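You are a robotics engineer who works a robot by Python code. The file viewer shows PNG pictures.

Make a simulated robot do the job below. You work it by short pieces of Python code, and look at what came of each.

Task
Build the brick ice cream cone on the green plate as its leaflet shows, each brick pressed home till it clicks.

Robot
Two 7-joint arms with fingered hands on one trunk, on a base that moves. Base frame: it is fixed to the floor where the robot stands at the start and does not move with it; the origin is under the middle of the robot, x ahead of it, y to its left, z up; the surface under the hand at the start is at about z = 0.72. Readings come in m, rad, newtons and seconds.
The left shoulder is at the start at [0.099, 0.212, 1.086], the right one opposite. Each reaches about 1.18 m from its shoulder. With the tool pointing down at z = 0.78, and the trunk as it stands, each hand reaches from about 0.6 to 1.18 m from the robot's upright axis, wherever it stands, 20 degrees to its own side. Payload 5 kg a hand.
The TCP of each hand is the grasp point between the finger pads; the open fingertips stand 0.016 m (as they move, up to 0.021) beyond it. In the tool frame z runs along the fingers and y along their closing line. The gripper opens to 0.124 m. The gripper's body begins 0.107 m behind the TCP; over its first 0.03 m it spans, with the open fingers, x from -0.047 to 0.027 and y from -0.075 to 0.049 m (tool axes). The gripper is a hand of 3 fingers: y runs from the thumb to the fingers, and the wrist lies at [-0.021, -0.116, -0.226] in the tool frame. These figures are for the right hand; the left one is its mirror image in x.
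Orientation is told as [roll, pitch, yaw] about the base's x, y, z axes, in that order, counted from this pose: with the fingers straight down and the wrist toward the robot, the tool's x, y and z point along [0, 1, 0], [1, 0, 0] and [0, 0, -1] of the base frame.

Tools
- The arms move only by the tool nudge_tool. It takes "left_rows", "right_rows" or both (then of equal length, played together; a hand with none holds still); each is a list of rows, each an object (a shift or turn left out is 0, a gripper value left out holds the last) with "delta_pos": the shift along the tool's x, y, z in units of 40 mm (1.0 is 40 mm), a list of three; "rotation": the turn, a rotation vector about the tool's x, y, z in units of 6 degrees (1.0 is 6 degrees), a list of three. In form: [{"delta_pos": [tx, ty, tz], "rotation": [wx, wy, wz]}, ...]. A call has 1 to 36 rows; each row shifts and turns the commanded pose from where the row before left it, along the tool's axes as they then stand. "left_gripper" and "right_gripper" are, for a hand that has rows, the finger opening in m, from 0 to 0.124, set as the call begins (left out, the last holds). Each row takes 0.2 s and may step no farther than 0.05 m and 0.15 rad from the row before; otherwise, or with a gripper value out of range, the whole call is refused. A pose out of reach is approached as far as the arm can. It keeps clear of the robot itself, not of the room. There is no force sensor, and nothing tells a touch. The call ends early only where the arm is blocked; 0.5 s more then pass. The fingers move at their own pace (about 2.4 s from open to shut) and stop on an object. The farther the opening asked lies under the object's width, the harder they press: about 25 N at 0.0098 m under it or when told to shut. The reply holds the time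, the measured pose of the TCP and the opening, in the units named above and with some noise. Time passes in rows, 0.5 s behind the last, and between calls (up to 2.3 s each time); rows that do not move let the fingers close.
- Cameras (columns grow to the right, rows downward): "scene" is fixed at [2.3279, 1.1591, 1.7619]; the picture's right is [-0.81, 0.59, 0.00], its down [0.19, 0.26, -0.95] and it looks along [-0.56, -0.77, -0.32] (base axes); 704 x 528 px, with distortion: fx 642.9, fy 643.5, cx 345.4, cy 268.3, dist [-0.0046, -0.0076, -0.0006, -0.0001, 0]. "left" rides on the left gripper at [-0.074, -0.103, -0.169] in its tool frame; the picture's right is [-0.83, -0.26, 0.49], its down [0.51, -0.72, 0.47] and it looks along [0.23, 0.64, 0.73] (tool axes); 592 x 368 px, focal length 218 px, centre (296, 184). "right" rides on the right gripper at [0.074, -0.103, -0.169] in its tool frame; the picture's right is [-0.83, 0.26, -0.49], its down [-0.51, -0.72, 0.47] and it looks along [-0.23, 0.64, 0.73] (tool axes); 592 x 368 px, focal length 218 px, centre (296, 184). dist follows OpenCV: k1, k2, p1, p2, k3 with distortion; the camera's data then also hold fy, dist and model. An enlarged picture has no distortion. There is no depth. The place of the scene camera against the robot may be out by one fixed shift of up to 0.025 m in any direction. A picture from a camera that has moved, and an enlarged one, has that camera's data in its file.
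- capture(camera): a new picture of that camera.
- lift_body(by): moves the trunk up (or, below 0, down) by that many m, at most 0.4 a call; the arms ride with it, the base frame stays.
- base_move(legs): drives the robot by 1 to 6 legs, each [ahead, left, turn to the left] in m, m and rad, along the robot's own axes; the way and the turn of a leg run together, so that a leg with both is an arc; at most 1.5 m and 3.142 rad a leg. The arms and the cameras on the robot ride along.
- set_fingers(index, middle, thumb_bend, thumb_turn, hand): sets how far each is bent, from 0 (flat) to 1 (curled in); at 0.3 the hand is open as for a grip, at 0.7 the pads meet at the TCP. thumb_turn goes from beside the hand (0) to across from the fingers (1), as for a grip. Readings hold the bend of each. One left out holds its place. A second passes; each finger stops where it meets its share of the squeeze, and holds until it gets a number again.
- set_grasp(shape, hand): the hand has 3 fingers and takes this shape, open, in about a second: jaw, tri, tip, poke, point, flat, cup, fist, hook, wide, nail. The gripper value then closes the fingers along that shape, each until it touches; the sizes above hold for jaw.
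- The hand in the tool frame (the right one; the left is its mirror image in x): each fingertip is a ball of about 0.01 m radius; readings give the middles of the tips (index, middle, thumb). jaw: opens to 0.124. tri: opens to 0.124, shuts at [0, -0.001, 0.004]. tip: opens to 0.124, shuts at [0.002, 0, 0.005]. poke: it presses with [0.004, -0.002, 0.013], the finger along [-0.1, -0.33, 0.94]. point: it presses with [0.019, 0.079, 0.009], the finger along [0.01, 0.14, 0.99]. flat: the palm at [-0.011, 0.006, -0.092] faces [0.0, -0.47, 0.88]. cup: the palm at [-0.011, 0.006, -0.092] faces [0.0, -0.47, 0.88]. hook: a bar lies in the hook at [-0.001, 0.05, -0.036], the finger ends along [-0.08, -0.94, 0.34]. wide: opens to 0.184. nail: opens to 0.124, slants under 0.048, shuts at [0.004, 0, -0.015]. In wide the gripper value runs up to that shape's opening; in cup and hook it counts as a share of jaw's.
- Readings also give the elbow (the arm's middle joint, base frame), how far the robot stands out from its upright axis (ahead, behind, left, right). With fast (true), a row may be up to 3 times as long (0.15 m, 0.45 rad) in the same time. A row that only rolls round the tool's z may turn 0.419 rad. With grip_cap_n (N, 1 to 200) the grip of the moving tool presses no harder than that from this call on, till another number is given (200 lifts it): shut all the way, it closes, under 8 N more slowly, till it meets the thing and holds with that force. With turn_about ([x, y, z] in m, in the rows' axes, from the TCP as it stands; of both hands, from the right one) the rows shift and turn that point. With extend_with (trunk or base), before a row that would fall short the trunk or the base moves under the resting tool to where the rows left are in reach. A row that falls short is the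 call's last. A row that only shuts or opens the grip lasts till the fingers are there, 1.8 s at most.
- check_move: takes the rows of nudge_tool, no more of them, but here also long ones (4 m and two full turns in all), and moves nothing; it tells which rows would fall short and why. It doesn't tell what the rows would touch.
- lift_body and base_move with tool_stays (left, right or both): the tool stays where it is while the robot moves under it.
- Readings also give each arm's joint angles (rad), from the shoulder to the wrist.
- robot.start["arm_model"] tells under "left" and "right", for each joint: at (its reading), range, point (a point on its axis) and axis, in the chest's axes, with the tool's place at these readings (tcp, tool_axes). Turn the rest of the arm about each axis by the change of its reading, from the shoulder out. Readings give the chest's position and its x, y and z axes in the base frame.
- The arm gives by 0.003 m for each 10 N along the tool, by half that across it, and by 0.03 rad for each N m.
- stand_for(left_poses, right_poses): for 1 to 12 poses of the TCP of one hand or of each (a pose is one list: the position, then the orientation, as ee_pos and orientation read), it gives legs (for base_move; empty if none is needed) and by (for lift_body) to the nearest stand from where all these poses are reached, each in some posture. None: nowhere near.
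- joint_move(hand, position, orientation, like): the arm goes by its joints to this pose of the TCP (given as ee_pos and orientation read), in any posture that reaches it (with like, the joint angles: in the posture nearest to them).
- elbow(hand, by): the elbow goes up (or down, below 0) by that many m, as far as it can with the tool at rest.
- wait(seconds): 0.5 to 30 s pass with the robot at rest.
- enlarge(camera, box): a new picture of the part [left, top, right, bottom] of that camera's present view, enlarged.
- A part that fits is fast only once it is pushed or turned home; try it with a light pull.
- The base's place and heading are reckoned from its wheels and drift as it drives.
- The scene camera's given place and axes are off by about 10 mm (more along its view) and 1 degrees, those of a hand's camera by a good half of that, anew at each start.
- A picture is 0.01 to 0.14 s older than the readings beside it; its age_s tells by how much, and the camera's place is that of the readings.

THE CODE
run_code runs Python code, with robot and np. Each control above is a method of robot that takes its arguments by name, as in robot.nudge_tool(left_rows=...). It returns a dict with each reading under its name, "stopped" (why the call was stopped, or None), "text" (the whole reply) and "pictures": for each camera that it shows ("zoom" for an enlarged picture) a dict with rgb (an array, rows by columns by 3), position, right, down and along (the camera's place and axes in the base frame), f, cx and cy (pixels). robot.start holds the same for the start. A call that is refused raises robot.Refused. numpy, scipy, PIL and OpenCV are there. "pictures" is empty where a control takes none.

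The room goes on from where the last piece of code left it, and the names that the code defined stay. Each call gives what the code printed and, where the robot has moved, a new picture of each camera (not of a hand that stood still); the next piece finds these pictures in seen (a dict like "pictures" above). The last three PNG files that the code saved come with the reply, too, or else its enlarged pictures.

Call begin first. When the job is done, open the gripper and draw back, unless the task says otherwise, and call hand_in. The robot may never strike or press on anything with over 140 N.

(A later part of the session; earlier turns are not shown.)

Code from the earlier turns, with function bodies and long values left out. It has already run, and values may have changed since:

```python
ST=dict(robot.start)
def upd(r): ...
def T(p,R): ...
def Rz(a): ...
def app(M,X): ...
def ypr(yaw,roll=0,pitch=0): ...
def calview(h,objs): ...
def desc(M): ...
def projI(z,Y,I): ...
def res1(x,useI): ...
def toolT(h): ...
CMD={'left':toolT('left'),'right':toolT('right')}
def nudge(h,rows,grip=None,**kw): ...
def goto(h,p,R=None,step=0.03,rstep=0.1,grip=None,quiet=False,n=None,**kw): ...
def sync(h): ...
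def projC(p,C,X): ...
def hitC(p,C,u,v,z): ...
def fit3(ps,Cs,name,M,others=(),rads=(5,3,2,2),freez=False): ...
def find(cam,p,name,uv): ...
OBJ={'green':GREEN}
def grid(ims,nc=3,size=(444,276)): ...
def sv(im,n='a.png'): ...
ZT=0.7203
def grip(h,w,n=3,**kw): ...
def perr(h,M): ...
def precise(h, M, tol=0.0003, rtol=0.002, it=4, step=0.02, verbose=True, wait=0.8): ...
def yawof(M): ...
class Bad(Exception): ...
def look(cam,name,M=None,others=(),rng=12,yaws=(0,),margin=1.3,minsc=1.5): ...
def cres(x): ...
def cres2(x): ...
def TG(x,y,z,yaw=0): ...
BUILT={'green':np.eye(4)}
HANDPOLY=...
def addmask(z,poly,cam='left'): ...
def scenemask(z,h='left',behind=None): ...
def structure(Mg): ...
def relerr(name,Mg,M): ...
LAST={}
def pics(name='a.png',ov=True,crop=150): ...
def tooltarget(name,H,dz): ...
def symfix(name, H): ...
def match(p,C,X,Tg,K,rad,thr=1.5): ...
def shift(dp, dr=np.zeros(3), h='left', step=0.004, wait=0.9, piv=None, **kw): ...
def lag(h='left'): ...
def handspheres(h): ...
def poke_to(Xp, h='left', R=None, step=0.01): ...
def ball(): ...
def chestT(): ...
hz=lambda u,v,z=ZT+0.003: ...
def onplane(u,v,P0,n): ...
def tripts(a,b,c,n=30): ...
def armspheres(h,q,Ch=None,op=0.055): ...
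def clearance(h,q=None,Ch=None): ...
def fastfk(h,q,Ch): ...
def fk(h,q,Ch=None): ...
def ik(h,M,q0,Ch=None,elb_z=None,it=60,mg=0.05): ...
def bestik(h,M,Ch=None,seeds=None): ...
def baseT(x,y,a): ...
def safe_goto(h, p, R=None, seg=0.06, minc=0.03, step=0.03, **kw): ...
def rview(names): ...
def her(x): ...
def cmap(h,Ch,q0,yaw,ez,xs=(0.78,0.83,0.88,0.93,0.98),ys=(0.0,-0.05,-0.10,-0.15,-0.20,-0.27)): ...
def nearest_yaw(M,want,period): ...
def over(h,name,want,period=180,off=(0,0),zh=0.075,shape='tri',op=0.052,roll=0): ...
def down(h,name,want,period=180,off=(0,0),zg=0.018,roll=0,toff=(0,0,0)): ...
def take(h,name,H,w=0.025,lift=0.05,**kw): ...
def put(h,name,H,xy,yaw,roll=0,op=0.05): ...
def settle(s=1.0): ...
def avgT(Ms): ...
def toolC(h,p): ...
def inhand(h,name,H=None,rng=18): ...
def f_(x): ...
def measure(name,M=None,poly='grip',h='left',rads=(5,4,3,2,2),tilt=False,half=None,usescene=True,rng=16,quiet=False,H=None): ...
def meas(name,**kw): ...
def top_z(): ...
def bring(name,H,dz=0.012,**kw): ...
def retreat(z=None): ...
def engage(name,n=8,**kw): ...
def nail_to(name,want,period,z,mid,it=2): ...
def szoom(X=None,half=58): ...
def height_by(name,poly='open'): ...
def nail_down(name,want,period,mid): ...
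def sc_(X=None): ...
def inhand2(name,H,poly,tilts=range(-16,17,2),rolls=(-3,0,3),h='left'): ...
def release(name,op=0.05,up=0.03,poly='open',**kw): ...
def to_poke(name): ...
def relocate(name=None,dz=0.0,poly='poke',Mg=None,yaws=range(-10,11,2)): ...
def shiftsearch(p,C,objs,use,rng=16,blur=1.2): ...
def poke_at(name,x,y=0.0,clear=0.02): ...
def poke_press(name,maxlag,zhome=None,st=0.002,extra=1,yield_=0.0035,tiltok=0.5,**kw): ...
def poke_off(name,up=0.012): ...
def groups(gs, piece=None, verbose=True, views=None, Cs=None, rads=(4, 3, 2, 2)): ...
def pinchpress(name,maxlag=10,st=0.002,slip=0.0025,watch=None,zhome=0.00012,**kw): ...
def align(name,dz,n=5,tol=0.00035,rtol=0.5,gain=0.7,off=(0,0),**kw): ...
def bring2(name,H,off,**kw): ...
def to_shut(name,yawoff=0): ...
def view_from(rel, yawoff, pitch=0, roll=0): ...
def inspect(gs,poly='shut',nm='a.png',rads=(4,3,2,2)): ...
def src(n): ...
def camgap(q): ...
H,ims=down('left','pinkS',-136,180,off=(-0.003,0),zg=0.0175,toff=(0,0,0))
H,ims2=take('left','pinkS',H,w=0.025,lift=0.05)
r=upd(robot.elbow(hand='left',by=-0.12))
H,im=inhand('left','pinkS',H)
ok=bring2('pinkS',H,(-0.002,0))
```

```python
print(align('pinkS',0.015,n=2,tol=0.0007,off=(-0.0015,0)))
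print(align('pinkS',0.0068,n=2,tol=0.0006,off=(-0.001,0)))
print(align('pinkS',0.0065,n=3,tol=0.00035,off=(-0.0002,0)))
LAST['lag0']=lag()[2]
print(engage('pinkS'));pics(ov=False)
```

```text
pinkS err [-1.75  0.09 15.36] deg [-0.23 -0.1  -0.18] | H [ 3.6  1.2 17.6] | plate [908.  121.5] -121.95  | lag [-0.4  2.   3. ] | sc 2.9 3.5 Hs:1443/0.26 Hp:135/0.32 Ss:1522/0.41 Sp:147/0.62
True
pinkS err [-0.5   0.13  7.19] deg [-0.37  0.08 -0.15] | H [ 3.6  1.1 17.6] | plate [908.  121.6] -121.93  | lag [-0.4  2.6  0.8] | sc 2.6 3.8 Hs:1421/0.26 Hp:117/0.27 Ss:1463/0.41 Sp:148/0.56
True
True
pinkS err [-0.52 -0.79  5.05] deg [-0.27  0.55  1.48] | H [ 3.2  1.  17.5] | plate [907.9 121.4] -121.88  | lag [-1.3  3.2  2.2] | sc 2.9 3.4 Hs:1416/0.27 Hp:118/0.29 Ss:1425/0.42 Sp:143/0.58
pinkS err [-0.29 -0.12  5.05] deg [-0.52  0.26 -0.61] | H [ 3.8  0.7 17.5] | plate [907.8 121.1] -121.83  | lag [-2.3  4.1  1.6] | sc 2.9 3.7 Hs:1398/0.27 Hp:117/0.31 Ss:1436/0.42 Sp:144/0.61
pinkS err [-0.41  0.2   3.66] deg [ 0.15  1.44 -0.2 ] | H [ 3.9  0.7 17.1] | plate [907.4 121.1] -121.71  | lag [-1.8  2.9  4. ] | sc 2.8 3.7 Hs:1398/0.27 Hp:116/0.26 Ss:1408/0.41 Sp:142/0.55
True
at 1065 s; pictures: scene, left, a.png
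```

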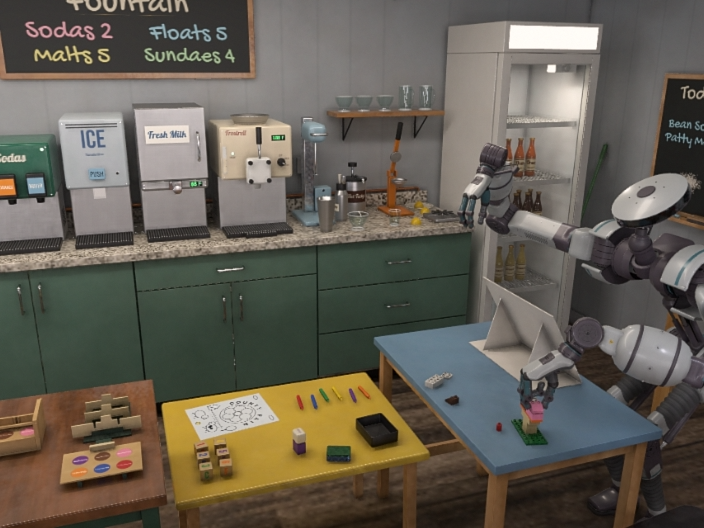

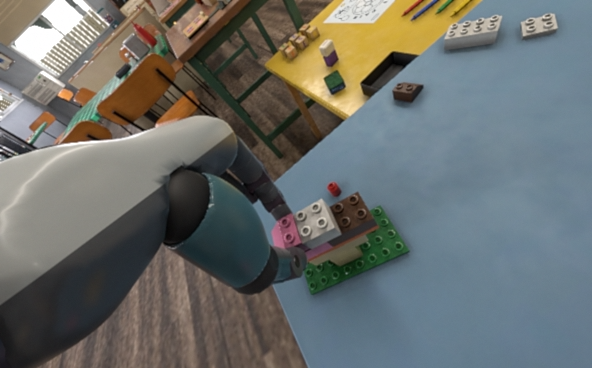

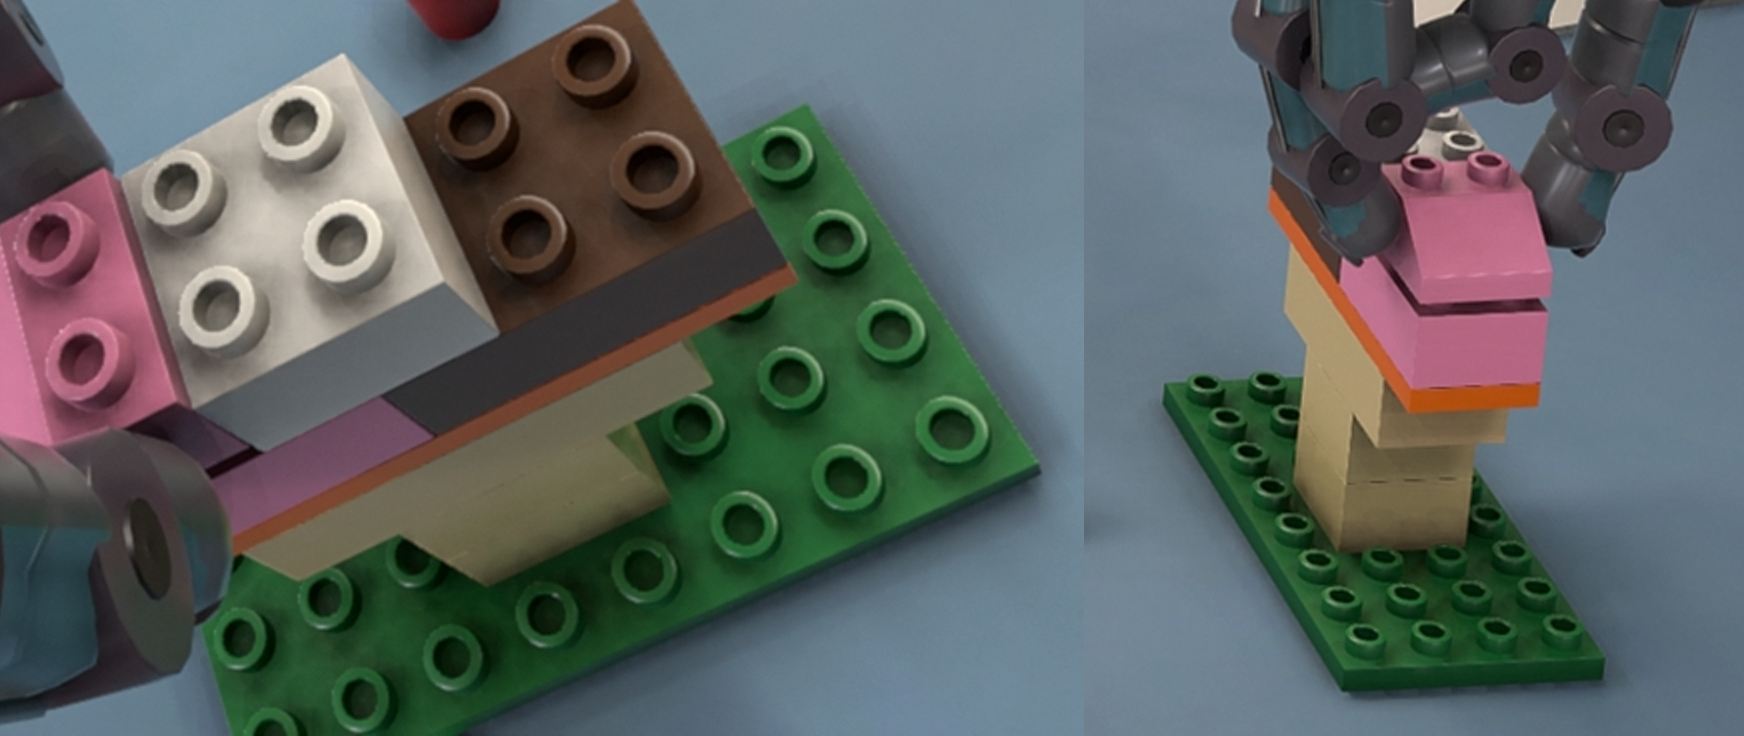

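```python
UP=['tan24','orange','pink23','brown23','white22']
shift([0.0002,-0.0001,-0.0015],[0,np.radians(-1.5),0],step=0.001);meas('pinkS');groups([UP],'pinkS')
for i in range(3):
    if lag()[2]<-0.5: break
    shift([0,0,-0.0015],step=0.001);meas('pinkS');groups([UP],'pinkS')
pics(ov=False)
```

```text
pinkS err [-0.53  0.2   3.27] deg [-0.17  1.76  0.04] | H [ 4.4  0.8 16.8] | plate [907.5 121.3] -121.78  | lag [0.2 3.5 1.9] | sc 3.2 3.9 Hs:1361/0.28 Hp:115/0.19 Ss:1398/0.36 Sp:150/0.26
        group tan24 [-0.09  0.02  0.46] [-0.14 -0.21 -0.07]
pinkS err [-0.58  0.18  3.13] deg [0.01 2.3  0.09] | H [ 4.5  0.8 16. ] | plate [907.5 121.3] -121.78  | lag [-1.7  3.2  1.7] | sc 3.2 3.9 Hs:1361/0.27 Hp:114/0.19 Ss:1390/0.36 Sp:141/0.27
        group tan24 [-0.07  0.03  0.51] [-0.13 -0.26 -0.07]
pinkS err [-0.6   0.22  2.95] deg [0.38 2.39 0.02] | H [ 4.5  0.8 15.5] | plate [907.5 121.3] -121.78  | lag [-1.3  2.6  1.8] | sc 3.2 4.0 Hs:1356/0.27 Hp:113/0.19 Ss:1382/0.36 Sp:133/0.29
        group tan24 [-0.03  0.02  0.47] [-0.18 -0.24 -0.04]
pinkS err [-0.61  0.17  2.85] deg [-0.14  2.41  0.01] | H [ 4.6  0.7 15.3] | plate [907.5 121.3] -121.78  | lag [-1.3  2.6  0.7] | sc 3.2 3.9 Hs:1357/0.26 Hp:110/0.19 Ss:1382/0.34 Sp:137/0.25
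        group tan24 [-0.    0.02  0.45] [-0.16 -0.27 -0.06]
at 1072 s; pictures: scene, a.png
```

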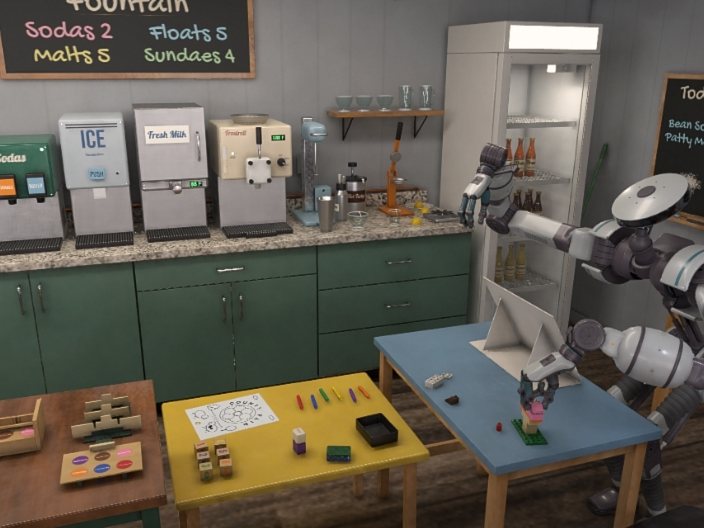

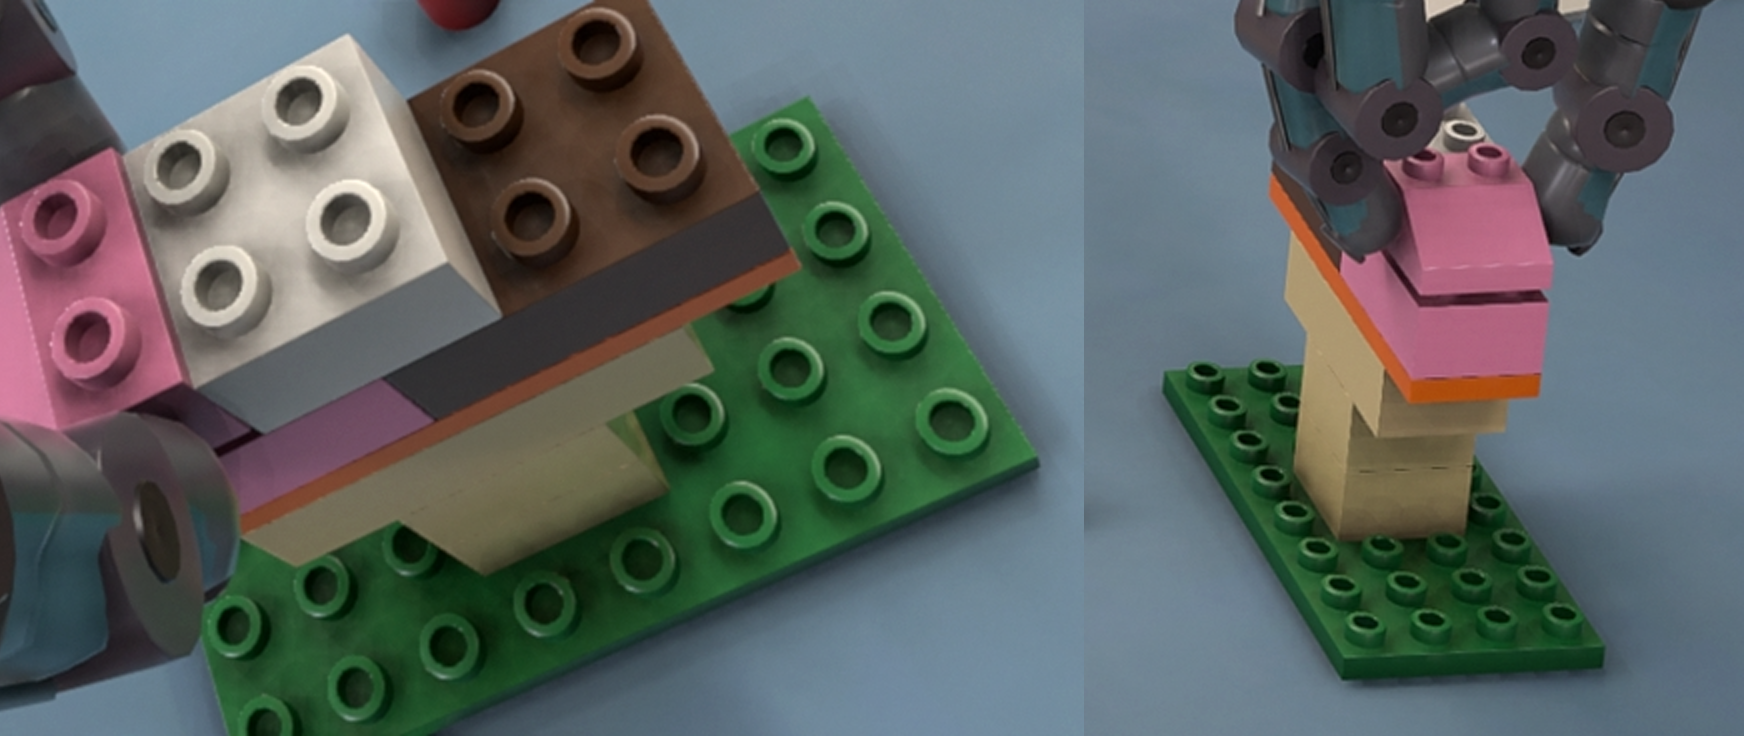

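```python
release('pinkS',op=0.05,up=0.03,poly='open')
BUILT['pinkS']=np.linalg.inv(OBJ['green'])@LAST['M'];print(desc(BUILT['pinkS']))
retreat();pics(ov=False)
```

```text
pinkS err [-0.5   0.19  2.93] deg [0.02 2.23 0.09] | H [ 5.2  1.2 41.5] | plate [907.5 121.3] -121.78  | lag [-1.3  3.7  2.2] | sc 3.4 4.0 Hs:1380/0.26 Hp:155/0.20 Ss:1529/0.36 Sp:179/0.29
[-32.4    0.19  92.08] [  -0.03   -2.23 -179.91]
at 1077 s; pictures: scene, left, a.png
```

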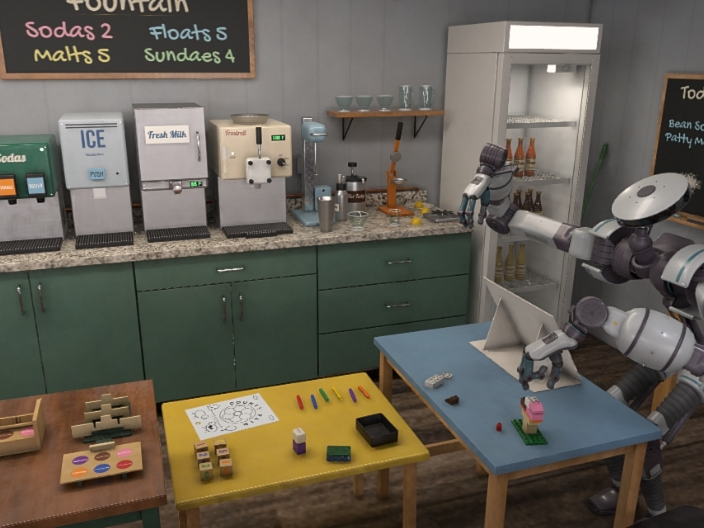

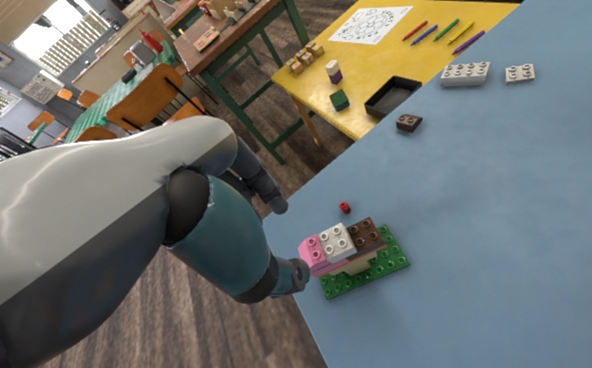

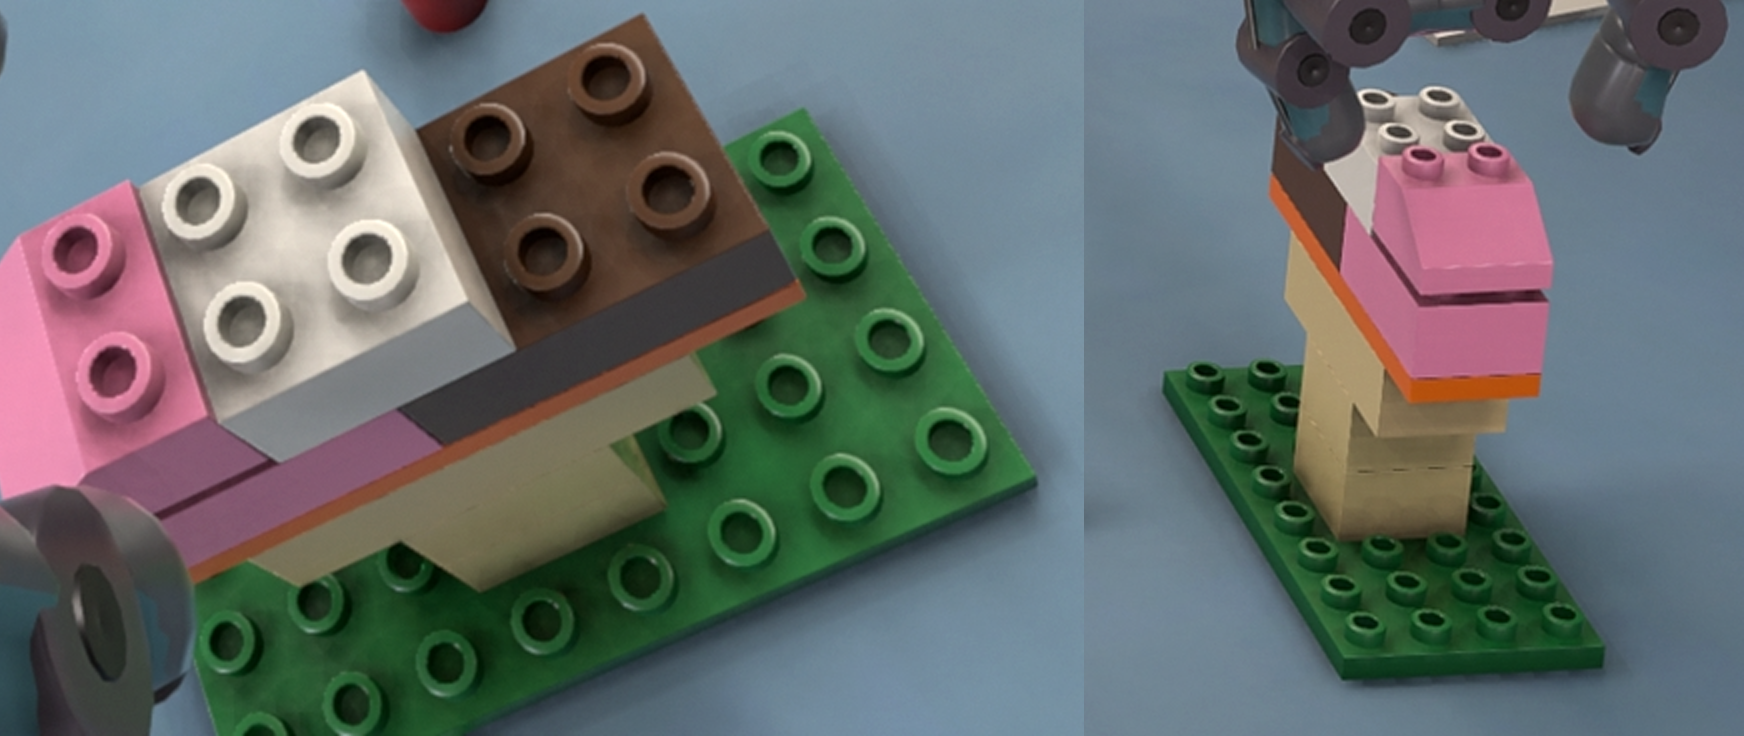

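```python
def towergap(q=None):
    q=np.array(ST['left_joint angles']) if q is None else q;Gi=np.linalg.inv(OBJ['green']);ht=top_z()-ZT;out={}
    for c,r,tag in armspheres('left',q):
        p=app(Gi,c);d=np.linalg.norm(np.maximum(np.abs(p-[0,0,ht/2])-[0.048,0.016,ht/2],0))-r
        out[tag]=round(min(out.get(tag,9),d),3)
    return min(out.items(),key=lambda kv:kv[1])
safe_goto('left',[0.957,-0.136,0.89],ypr(-4))
q,e=ik('left',T([0.96,-0.136,0.738],ypr(-4)),ST['left_joint angles'],mg=0);print(e,q.round(2),towergap(q),clearance('left',q),camgap(q))
im=over('left','brownS',-4,360,off=(-0.002,0),zh=0.08,shape='tip');sv(im,'a.png');print(towergap())
```

```text
left at [ 0.9545 -0.1348  0.8888] min clearance 0.106 elbow [0.7303, 0.2986, 0.9776] q [ 1.92  0.42 -1.12  1.63  0.7  -1.69  1.16]
6.325972237497074e-07 [ 1.76  0.43 -1.21  1.57  0.56 -1.51  1.22] ('fore', np.float64(0.07)) {'upper': 0.222, 'fore': 0.09, 'wrist': 0.142, 'hand': 0.157, 'palm': 0.241, 'cam': 0.22, 'fing': 0.3, 'thumb': 0.227} (np.float64(0.112), np.float64(0.0))
left at [ 0.9583 -0.1357  0.798 ] min clearance 0.086 elbow [0.7153, 0.3077, 0.9327] q [ 1.82  0.43 -1.17  1.61  0.61 -1.59  1.2 ]
brownS [ 961.15 -138.53  720.3 ] [  0.     0.   -93.88] 3.69 191 0.36 0.86 | z-free [ 961.6 -138.3  719.4] 0.3
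('fore', np.float64(0.103))
at 1083 s; pictures: scene, left, a.png
```

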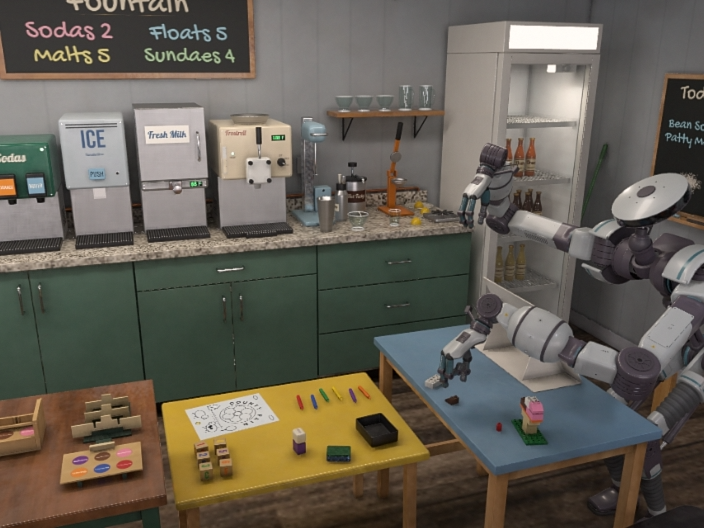

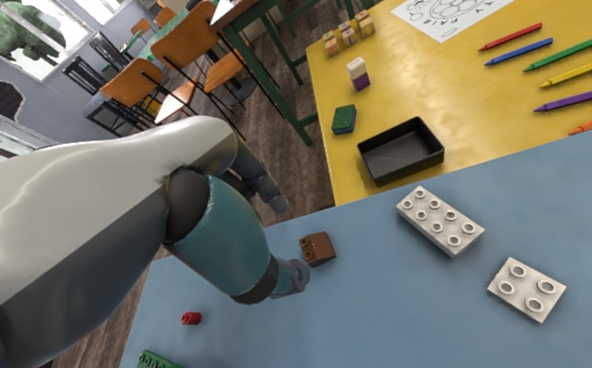

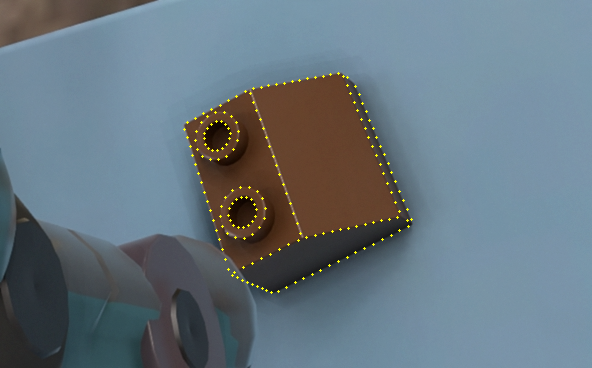

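```python
r=upd(robot.elbow(hand='left',by=0.09));print(r['stopped'],ST['left_elbow'],towergap(),clearance('left'))
H,ims=down('left','brownS',-4,360,off=(-0.002,0),zg=0.0175,toff=(-0.001,0,0));print(towergap())
H,ims2=take('left','brownS',H,w=0.025,lift=0.05)
sv(grid(ims+ims2,2),'a.png')
```

```text
None [0.7314, 0.3256, 1.0138] ('fore', np.float64(0.133)) {'upper': 0.245, 'fore': 0.099, 'wrist': 0.143, 'hand': 0.158, 'palm': 0.247, 'cam': 0.209, 'fing': 0.309, 'thumb': 0.241}
brownS [ 959.51 -138.46  720.3 ] [  0.     0.   -93.76] 3.79 181 0.51 0.72 | z-free [ 960.3 -138.   718.9] 0.31
brownS [ 961.15 -139.43  720.3 ] [  0.     0.   -93.74] 3.78 195 0.41 0.78 | z-free [ 961.7 -139.   719.4] 0.3
   in tool [-2.94  1.02 16.61] [ 180.     -0.11 -179.58] {'upper': 0.238, 'fore': 0.094, 'wrist': 0.143, 'hand': 0.158, 'palm': 0.242, 'cam': 0.222, 'fing': 0.301, 'thumb': 0.228}
('fore', np.float64(0.094))
inhand brownS [-2.69  1.61 17.83] [-0.11 -0.52  1.23] sc 3.13 168 0.26 0.86
inhand brownS [-2.79  1.85 17.77] [-0.28 -0.1  -0.14] sc 3.11 171 0.32 0.88
   opening 0.0283 world [ 961.58 -139.43  768.64] [  0.41  -0.61 -94.84]
at 1093 s; pictures: scene, left, a.png
```

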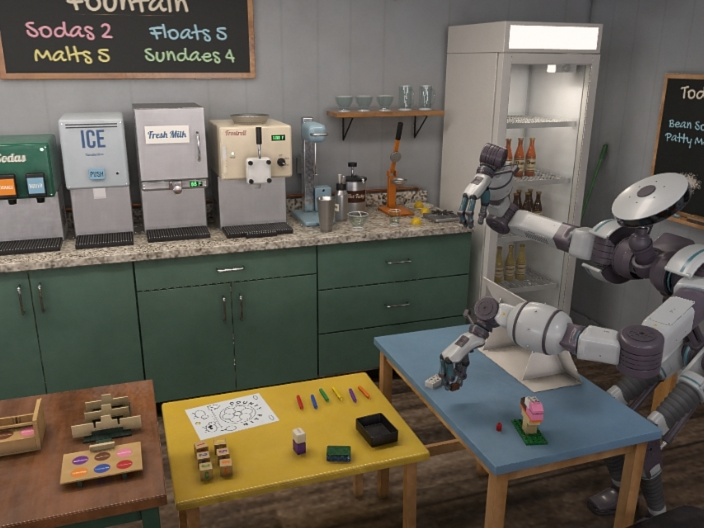

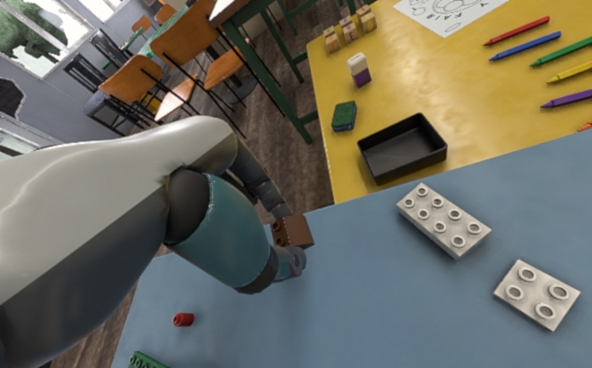

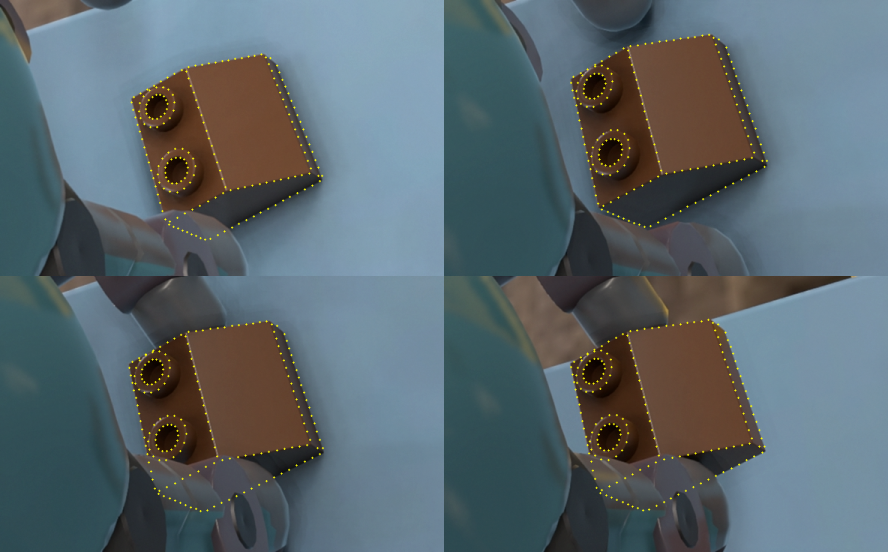

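```python
ok=bring2('brownS',H,(0.002,0));print(ok,ST['left_elbow']);pics()
```

```text
left at [ 0.9623 -0.1357  0.8769] min clearance 0.126 elbow [0.7385, 0.3197, 1.0546] q [ 2.12  0.47 -1.42  1.61  0.87 -1.53  1.32]
left at [0.8843 0.0955 0.8757] min clearance 0.104 elbow [0.6245, 0.5782, 1.052] q [ 2.05  1.06 -1.35  2.05  1.09 -1.22  0.78]
brownS err [ 2.16 -1.24 34.69] deg [ 0.32 -0.13  0.12] | H [-3.2  1.3 16.9] | plate [907.6 121.3] -121.77  | lag [-1.5  4.6  4. ] | sc 3.0 3.6 Hs:994/0.27 Hp:121/0.46 Ss:1788/0.37 Sp:121/0.59
brownS err [ 2.62 -0.24 24.17] deg [-0.39 -0.09  0.17] | H [-3.2  1.1 16.7] | plate [907.4 121.1] -121.78  | lag [-1.5  4.2  2.6] | sc 3.1 3.4 Hs:912/0.29 Hp:120/0.45 Ss:1803/0.36 Sp:121/0.53
True [0.6277, 0.5721, 1.0467]
at 1101 s; pictures: scene, left, a.png
```

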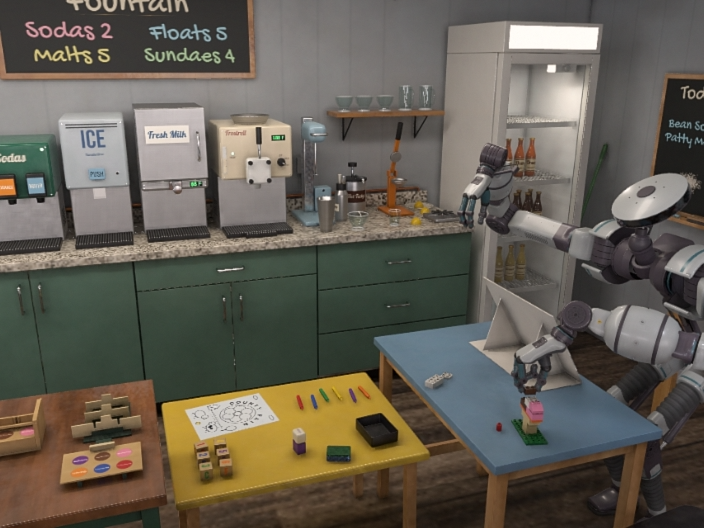

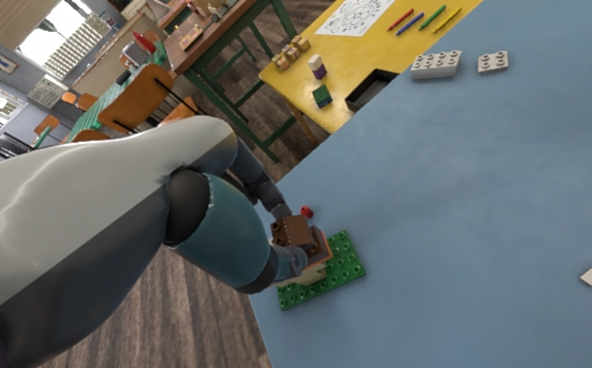

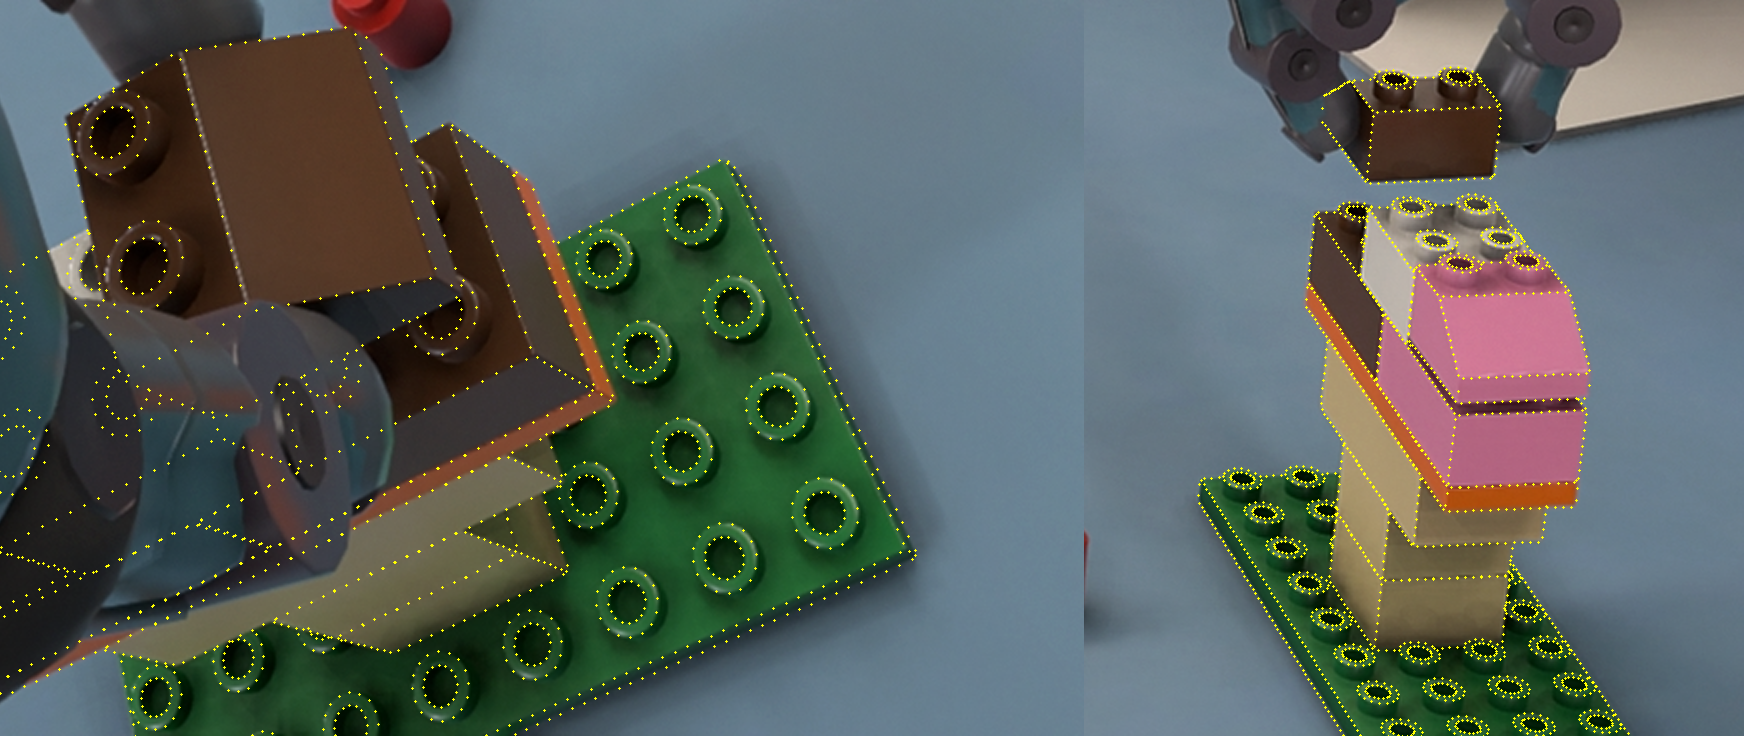

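```python
print(align('brownS',0.015,n=2,tol=0.0007,off=(0.0018,0)))
print(align('brownS',0.0068,n=2,tol=0.0006,off=(0.001,0)))
print(align('brownS',0.0065,n=3,tol=0.00035,off=(0.0002,0)))
LAST['lag0']=lag()[2]
print(engage('brownS'));pics(ov=False)
```

```text
brownS err [ 1.92  0.32 15.11] deg [ 0.18  0.08 -0.26] | H [-3.2  1.2 16.8] | plate [907.6 121.3] -121.78  | lag [-1.9  2.4  4. ] | sc 3.3 3.6 Hs:892/0.32 Hp:119/0.42 Ss:1792/0.35 Sp:110/0.48
True
brownS err [1.08 0.36 6.59] deg [ 0.02 -0.03  0.43] | H [-3.2  1.1 16.7] | plate [907.6 121.4] -121.79  | lag [-2.   3.   2.8] | sc 3.1 3.7 Hs:862/0.30 Hp:120/0.47 Ss:1763/0.35 Sp:101/0.46
True
brownS err [0.17 0.93 6.48] deg [-1.13  0.07  0.04] | H [-3.2  1.6 16.8] | plate [907.6 121.3] -121.8  | lag [-1.7  2.2  3.1] | sc 3.0 3.4 Hs:859/0.32 Hp:121/0.39 Ss:1744/0.34 Sp:100/0.39
brownS err [1.17 0.16 6.48] deg [-1.15 -0.11  0.2 ] | H [-3.3  1.6 16.7] | plate [907.6 121.4] -121.8  | lag [-2.   1.6  4. ] | sc 3.2 3.6 Hs:859/0.30 Hp:123/0.40 Ss:1757/0.35 Sp:98/0.44
brownS err [ 0.35 -0.49  6.81] deg [ 0.32 -0.21 -0.88] | H [-3.6  1.2 16.3] | plate [907.7 121.4] -121.82  | lag [-1.5  2.6  4. ] | sc 3.1 3.4 Hs:858/0.33 Hp:121/0.40 Ss:1735/0.34 Sp:99/0.48
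False
brownS err [ 0.12 -0.16  4.48] deg [ 0.34 -0.06  0.07] | H [-3.4  1.4 16.5] | plate [907.6 121.4] -121.83  | lag [-2.5  2.5  3.4] | sc 3.1 3.4 Hs:859/0.31 Hp:122/0.47 Ss:1727/0.35 Sp:96/0.40
brownS err [ 0.43 -0.01  3.54] deg [ 0.15 -0.4   0.26] | H [-3.2  1.4 16.3] | plate [908.  122.2] -121.96  | lag [-0.8  1.6  3. ] | sc 3.0 3.7 Hs:856/0.32 Hp:122/0.43 Ss:1719/0.36 Sp:95/0.26
True
at 1113 s; pictures: scene, left, a.png
```

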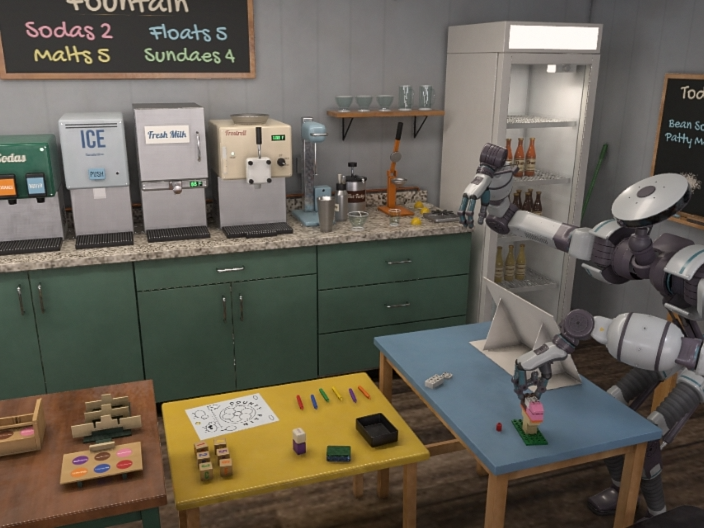

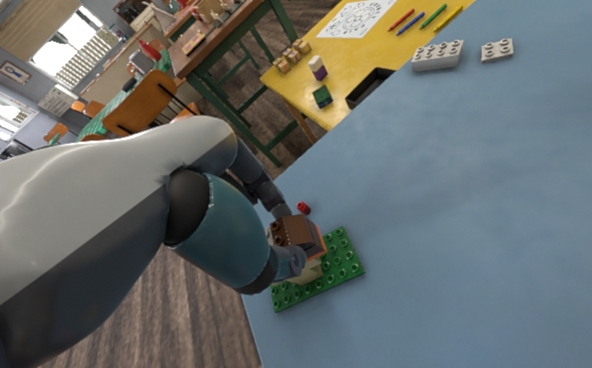

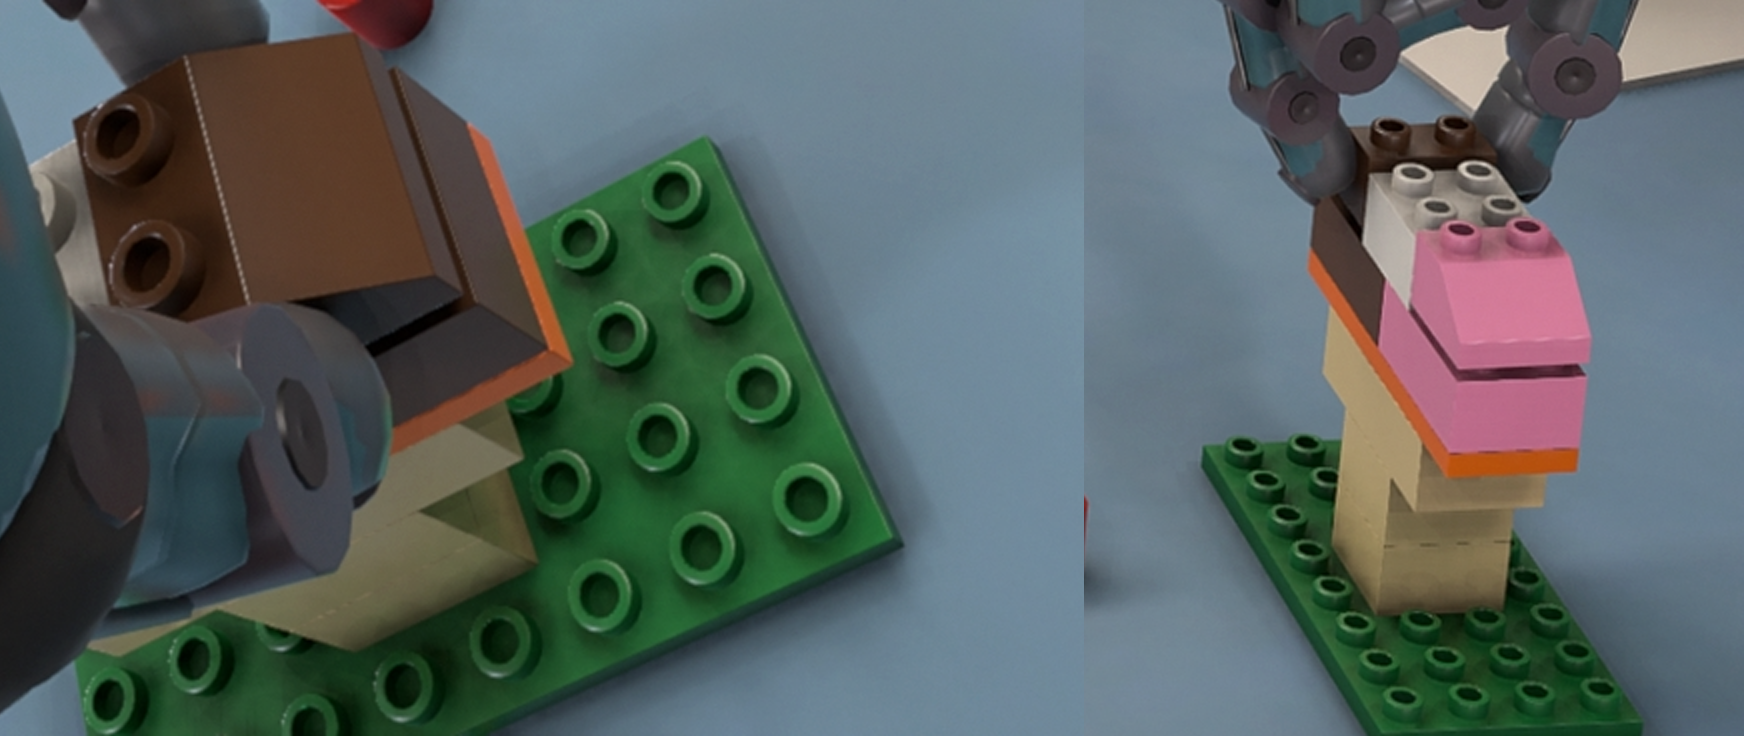

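```python
UP=['tan24','orange','pink23','brown23','white22','pinkS']
for i in range(4):
    shift([0,0,-0.0015],step=0.001);dp,dr=meas('brownS');groups([UP],'brownS')
    if lag()[2]<0.8 or dp[2]<2.9e-3: break
release('brownS',op=0.05,up=0.03,poly='open')
BUILT['brownS']=np.linalg.inv(OBJ['green'])@LAST['M'];print(desc(BUILT['brownS']))
retreat();pics(ov=False)
```

```text
brownS err [ 0.47 -0.01  3.25] deg [ 0.05 -1.05  0.11] | H [-3.4  1.4 16.1] | plate [908.  122.1] -121.96  | lag [-1.9  3.2  1.6] | sc 3.1 3.6 Hs:872/0.29 Hp:119/0.39 Ss:1716/0.39 Sp:96/0.38
        group tan24 [-0.14 -0.03  0.48] [-0.28 -0.03 -0.01]
brownS err [ 0.47 -0.    3.17] deg [ 0.09 -1.38  0.14] | H [-3.4  1.4 16. ] | plate [908.  122.1] -121.96  | lag [-1.8  3.2  0.3] | sc 3.1 3.6 Hs:869/0.29 Hp:121/0.41 Ss:1714/0.39 Sp:99/0.42
        group tan24 [-0.14 -0.02  0.48] [-0.27 -0.03 -0.  ]
brownS err [0.41 0.06 3.23] deg [ 0.24 -1.56  0.01] | H [-3.7  1.3 44.2] | plate [908.  122.1] -121.95  | lag [-2.   2.8  3.3] | sc 3.2 3.8 Hs:847/0.27 Hp:177/0.28 Ss:1741/0.38 Sp:141/0.39
[32.32  0.06 92.38] [ 0.24 -1.56  0.01]
at 1121 s; pictures: scene, left, a.png
```

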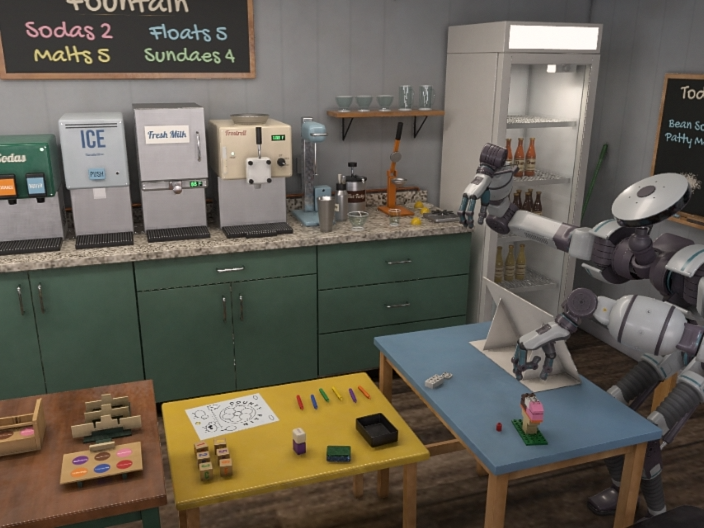

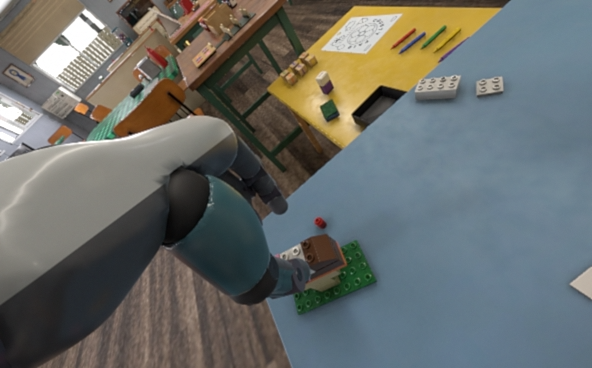

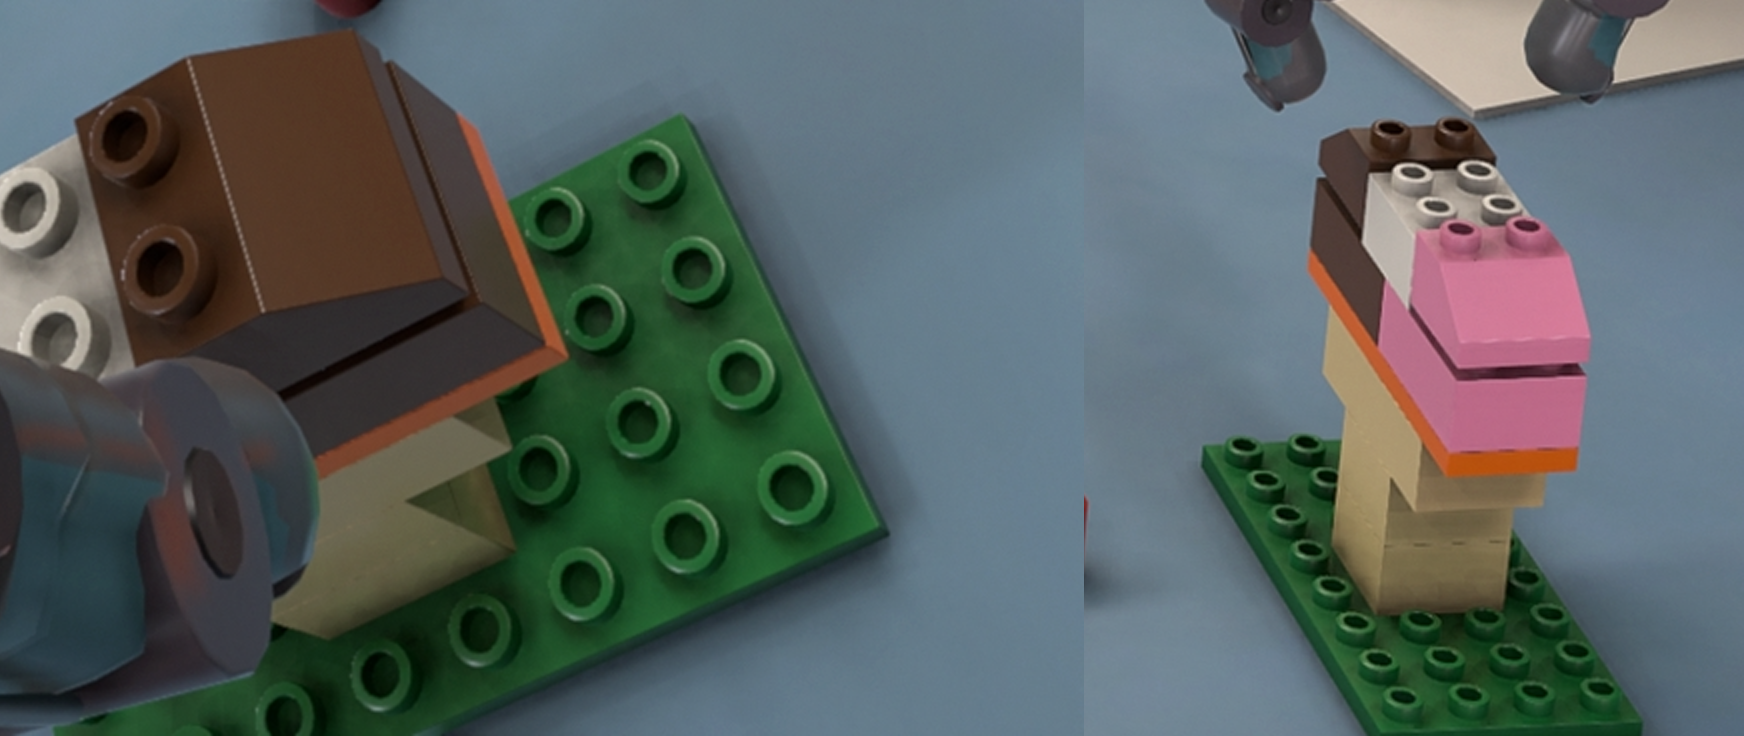

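```python
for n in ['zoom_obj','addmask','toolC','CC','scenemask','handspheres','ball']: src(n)
print(HANDPOLY['open'],HANDPOLY['tip'])
yw=yawof(OBJ['green']);X=app(OBJ['green'],[0,0,0.165])
for ez in(1.05,1.12,1.18):
    for z in (0.165,0.125):
        q,e=ik('left',T(app(OBJ['green'],[0,0,z]),ypr(yw)),ST['left_joint angles'],elb_z=ez,mg=0.02);print(ez,z,round(e,4),q.round(2),fk('left',q)[0][3].round(2),camgap(q),min(clearance('left',q).values()))
print(ST['left_elbow'])
```

```text
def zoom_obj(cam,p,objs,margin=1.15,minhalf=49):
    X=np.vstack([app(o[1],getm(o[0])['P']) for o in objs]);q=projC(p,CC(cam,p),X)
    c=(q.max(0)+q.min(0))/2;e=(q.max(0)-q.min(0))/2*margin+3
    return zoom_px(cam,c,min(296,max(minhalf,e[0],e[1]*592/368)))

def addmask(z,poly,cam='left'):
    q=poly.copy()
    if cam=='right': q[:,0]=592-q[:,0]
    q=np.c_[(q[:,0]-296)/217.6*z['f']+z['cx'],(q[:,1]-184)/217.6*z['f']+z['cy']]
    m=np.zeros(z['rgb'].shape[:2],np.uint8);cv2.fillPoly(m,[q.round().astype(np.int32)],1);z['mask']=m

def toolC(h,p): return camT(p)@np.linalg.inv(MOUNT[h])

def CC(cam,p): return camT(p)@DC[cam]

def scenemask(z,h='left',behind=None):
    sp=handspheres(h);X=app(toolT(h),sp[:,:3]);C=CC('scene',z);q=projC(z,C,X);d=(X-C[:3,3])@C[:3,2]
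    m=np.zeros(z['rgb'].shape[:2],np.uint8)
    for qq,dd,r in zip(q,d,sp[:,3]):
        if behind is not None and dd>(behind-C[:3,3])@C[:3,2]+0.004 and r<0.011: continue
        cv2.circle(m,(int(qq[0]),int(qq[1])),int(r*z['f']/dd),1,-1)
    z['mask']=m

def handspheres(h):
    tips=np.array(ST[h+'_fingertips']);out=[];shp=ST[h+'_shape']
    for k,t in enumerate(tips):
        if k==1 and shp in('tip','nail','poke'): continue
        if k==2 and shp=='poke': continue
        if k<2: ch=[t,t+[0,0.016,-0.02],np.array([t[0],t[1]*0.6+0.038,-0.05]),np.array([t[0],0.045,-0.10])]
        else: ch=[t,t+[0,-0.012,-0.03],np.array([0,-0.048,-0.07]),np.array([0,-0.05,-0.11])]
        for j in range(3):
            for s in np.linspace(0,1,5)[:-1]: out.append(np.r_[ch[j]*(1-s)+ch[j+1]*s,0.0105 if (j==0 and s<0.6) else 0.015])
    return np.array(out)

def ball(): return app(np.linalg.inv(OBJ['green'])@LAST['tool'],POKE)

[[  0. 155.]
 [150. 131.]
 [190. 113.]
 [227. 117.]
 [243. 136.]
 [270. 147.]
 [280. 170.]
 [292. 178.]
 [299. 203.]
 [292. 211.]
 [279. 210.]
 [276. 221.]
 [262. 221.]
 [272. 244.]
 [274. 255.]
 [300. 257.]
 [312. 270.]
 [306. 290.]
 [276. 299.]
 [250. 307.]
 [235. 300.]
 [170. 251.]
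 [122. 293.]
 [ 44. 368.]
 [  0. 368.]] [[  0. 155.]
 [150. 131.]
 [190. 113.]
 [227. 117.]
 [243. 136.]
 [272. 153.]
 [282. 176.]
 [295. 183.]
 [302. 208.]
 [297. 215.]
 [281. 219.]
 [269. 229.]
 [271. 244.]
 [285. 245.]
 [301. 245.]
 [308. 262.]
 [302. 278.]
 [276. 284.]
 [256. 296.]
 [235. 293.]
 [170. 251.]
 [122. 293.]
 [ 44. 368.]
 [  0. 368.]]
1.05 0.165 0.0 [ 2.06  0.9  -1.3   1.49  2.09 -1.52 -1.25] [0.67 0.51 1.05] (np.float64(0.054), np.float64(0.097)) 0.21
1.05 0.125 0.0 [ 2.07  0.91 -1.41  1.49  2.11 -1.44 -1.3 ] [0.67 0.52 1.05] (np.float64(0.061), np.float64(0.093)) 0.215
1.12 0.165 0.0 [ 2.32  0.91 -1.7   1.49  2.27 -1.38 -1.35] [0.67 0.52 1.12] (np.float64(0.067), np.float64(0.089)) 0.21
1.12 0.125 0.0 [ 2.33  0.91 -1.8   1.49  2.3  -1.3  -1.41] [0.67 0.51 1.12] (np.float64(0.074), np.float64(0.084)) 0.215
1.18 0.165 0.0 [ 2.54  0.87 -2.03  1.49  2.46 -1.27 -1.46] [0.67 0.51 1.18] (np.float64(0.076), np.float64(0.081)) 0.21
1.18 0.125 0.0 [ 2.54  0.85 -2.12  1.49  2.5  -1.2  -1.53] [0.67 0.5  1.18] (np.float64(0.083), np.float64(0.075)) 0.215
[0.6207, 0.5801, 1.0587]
at 1121 s; pictures: none, as the robot has not moved
```

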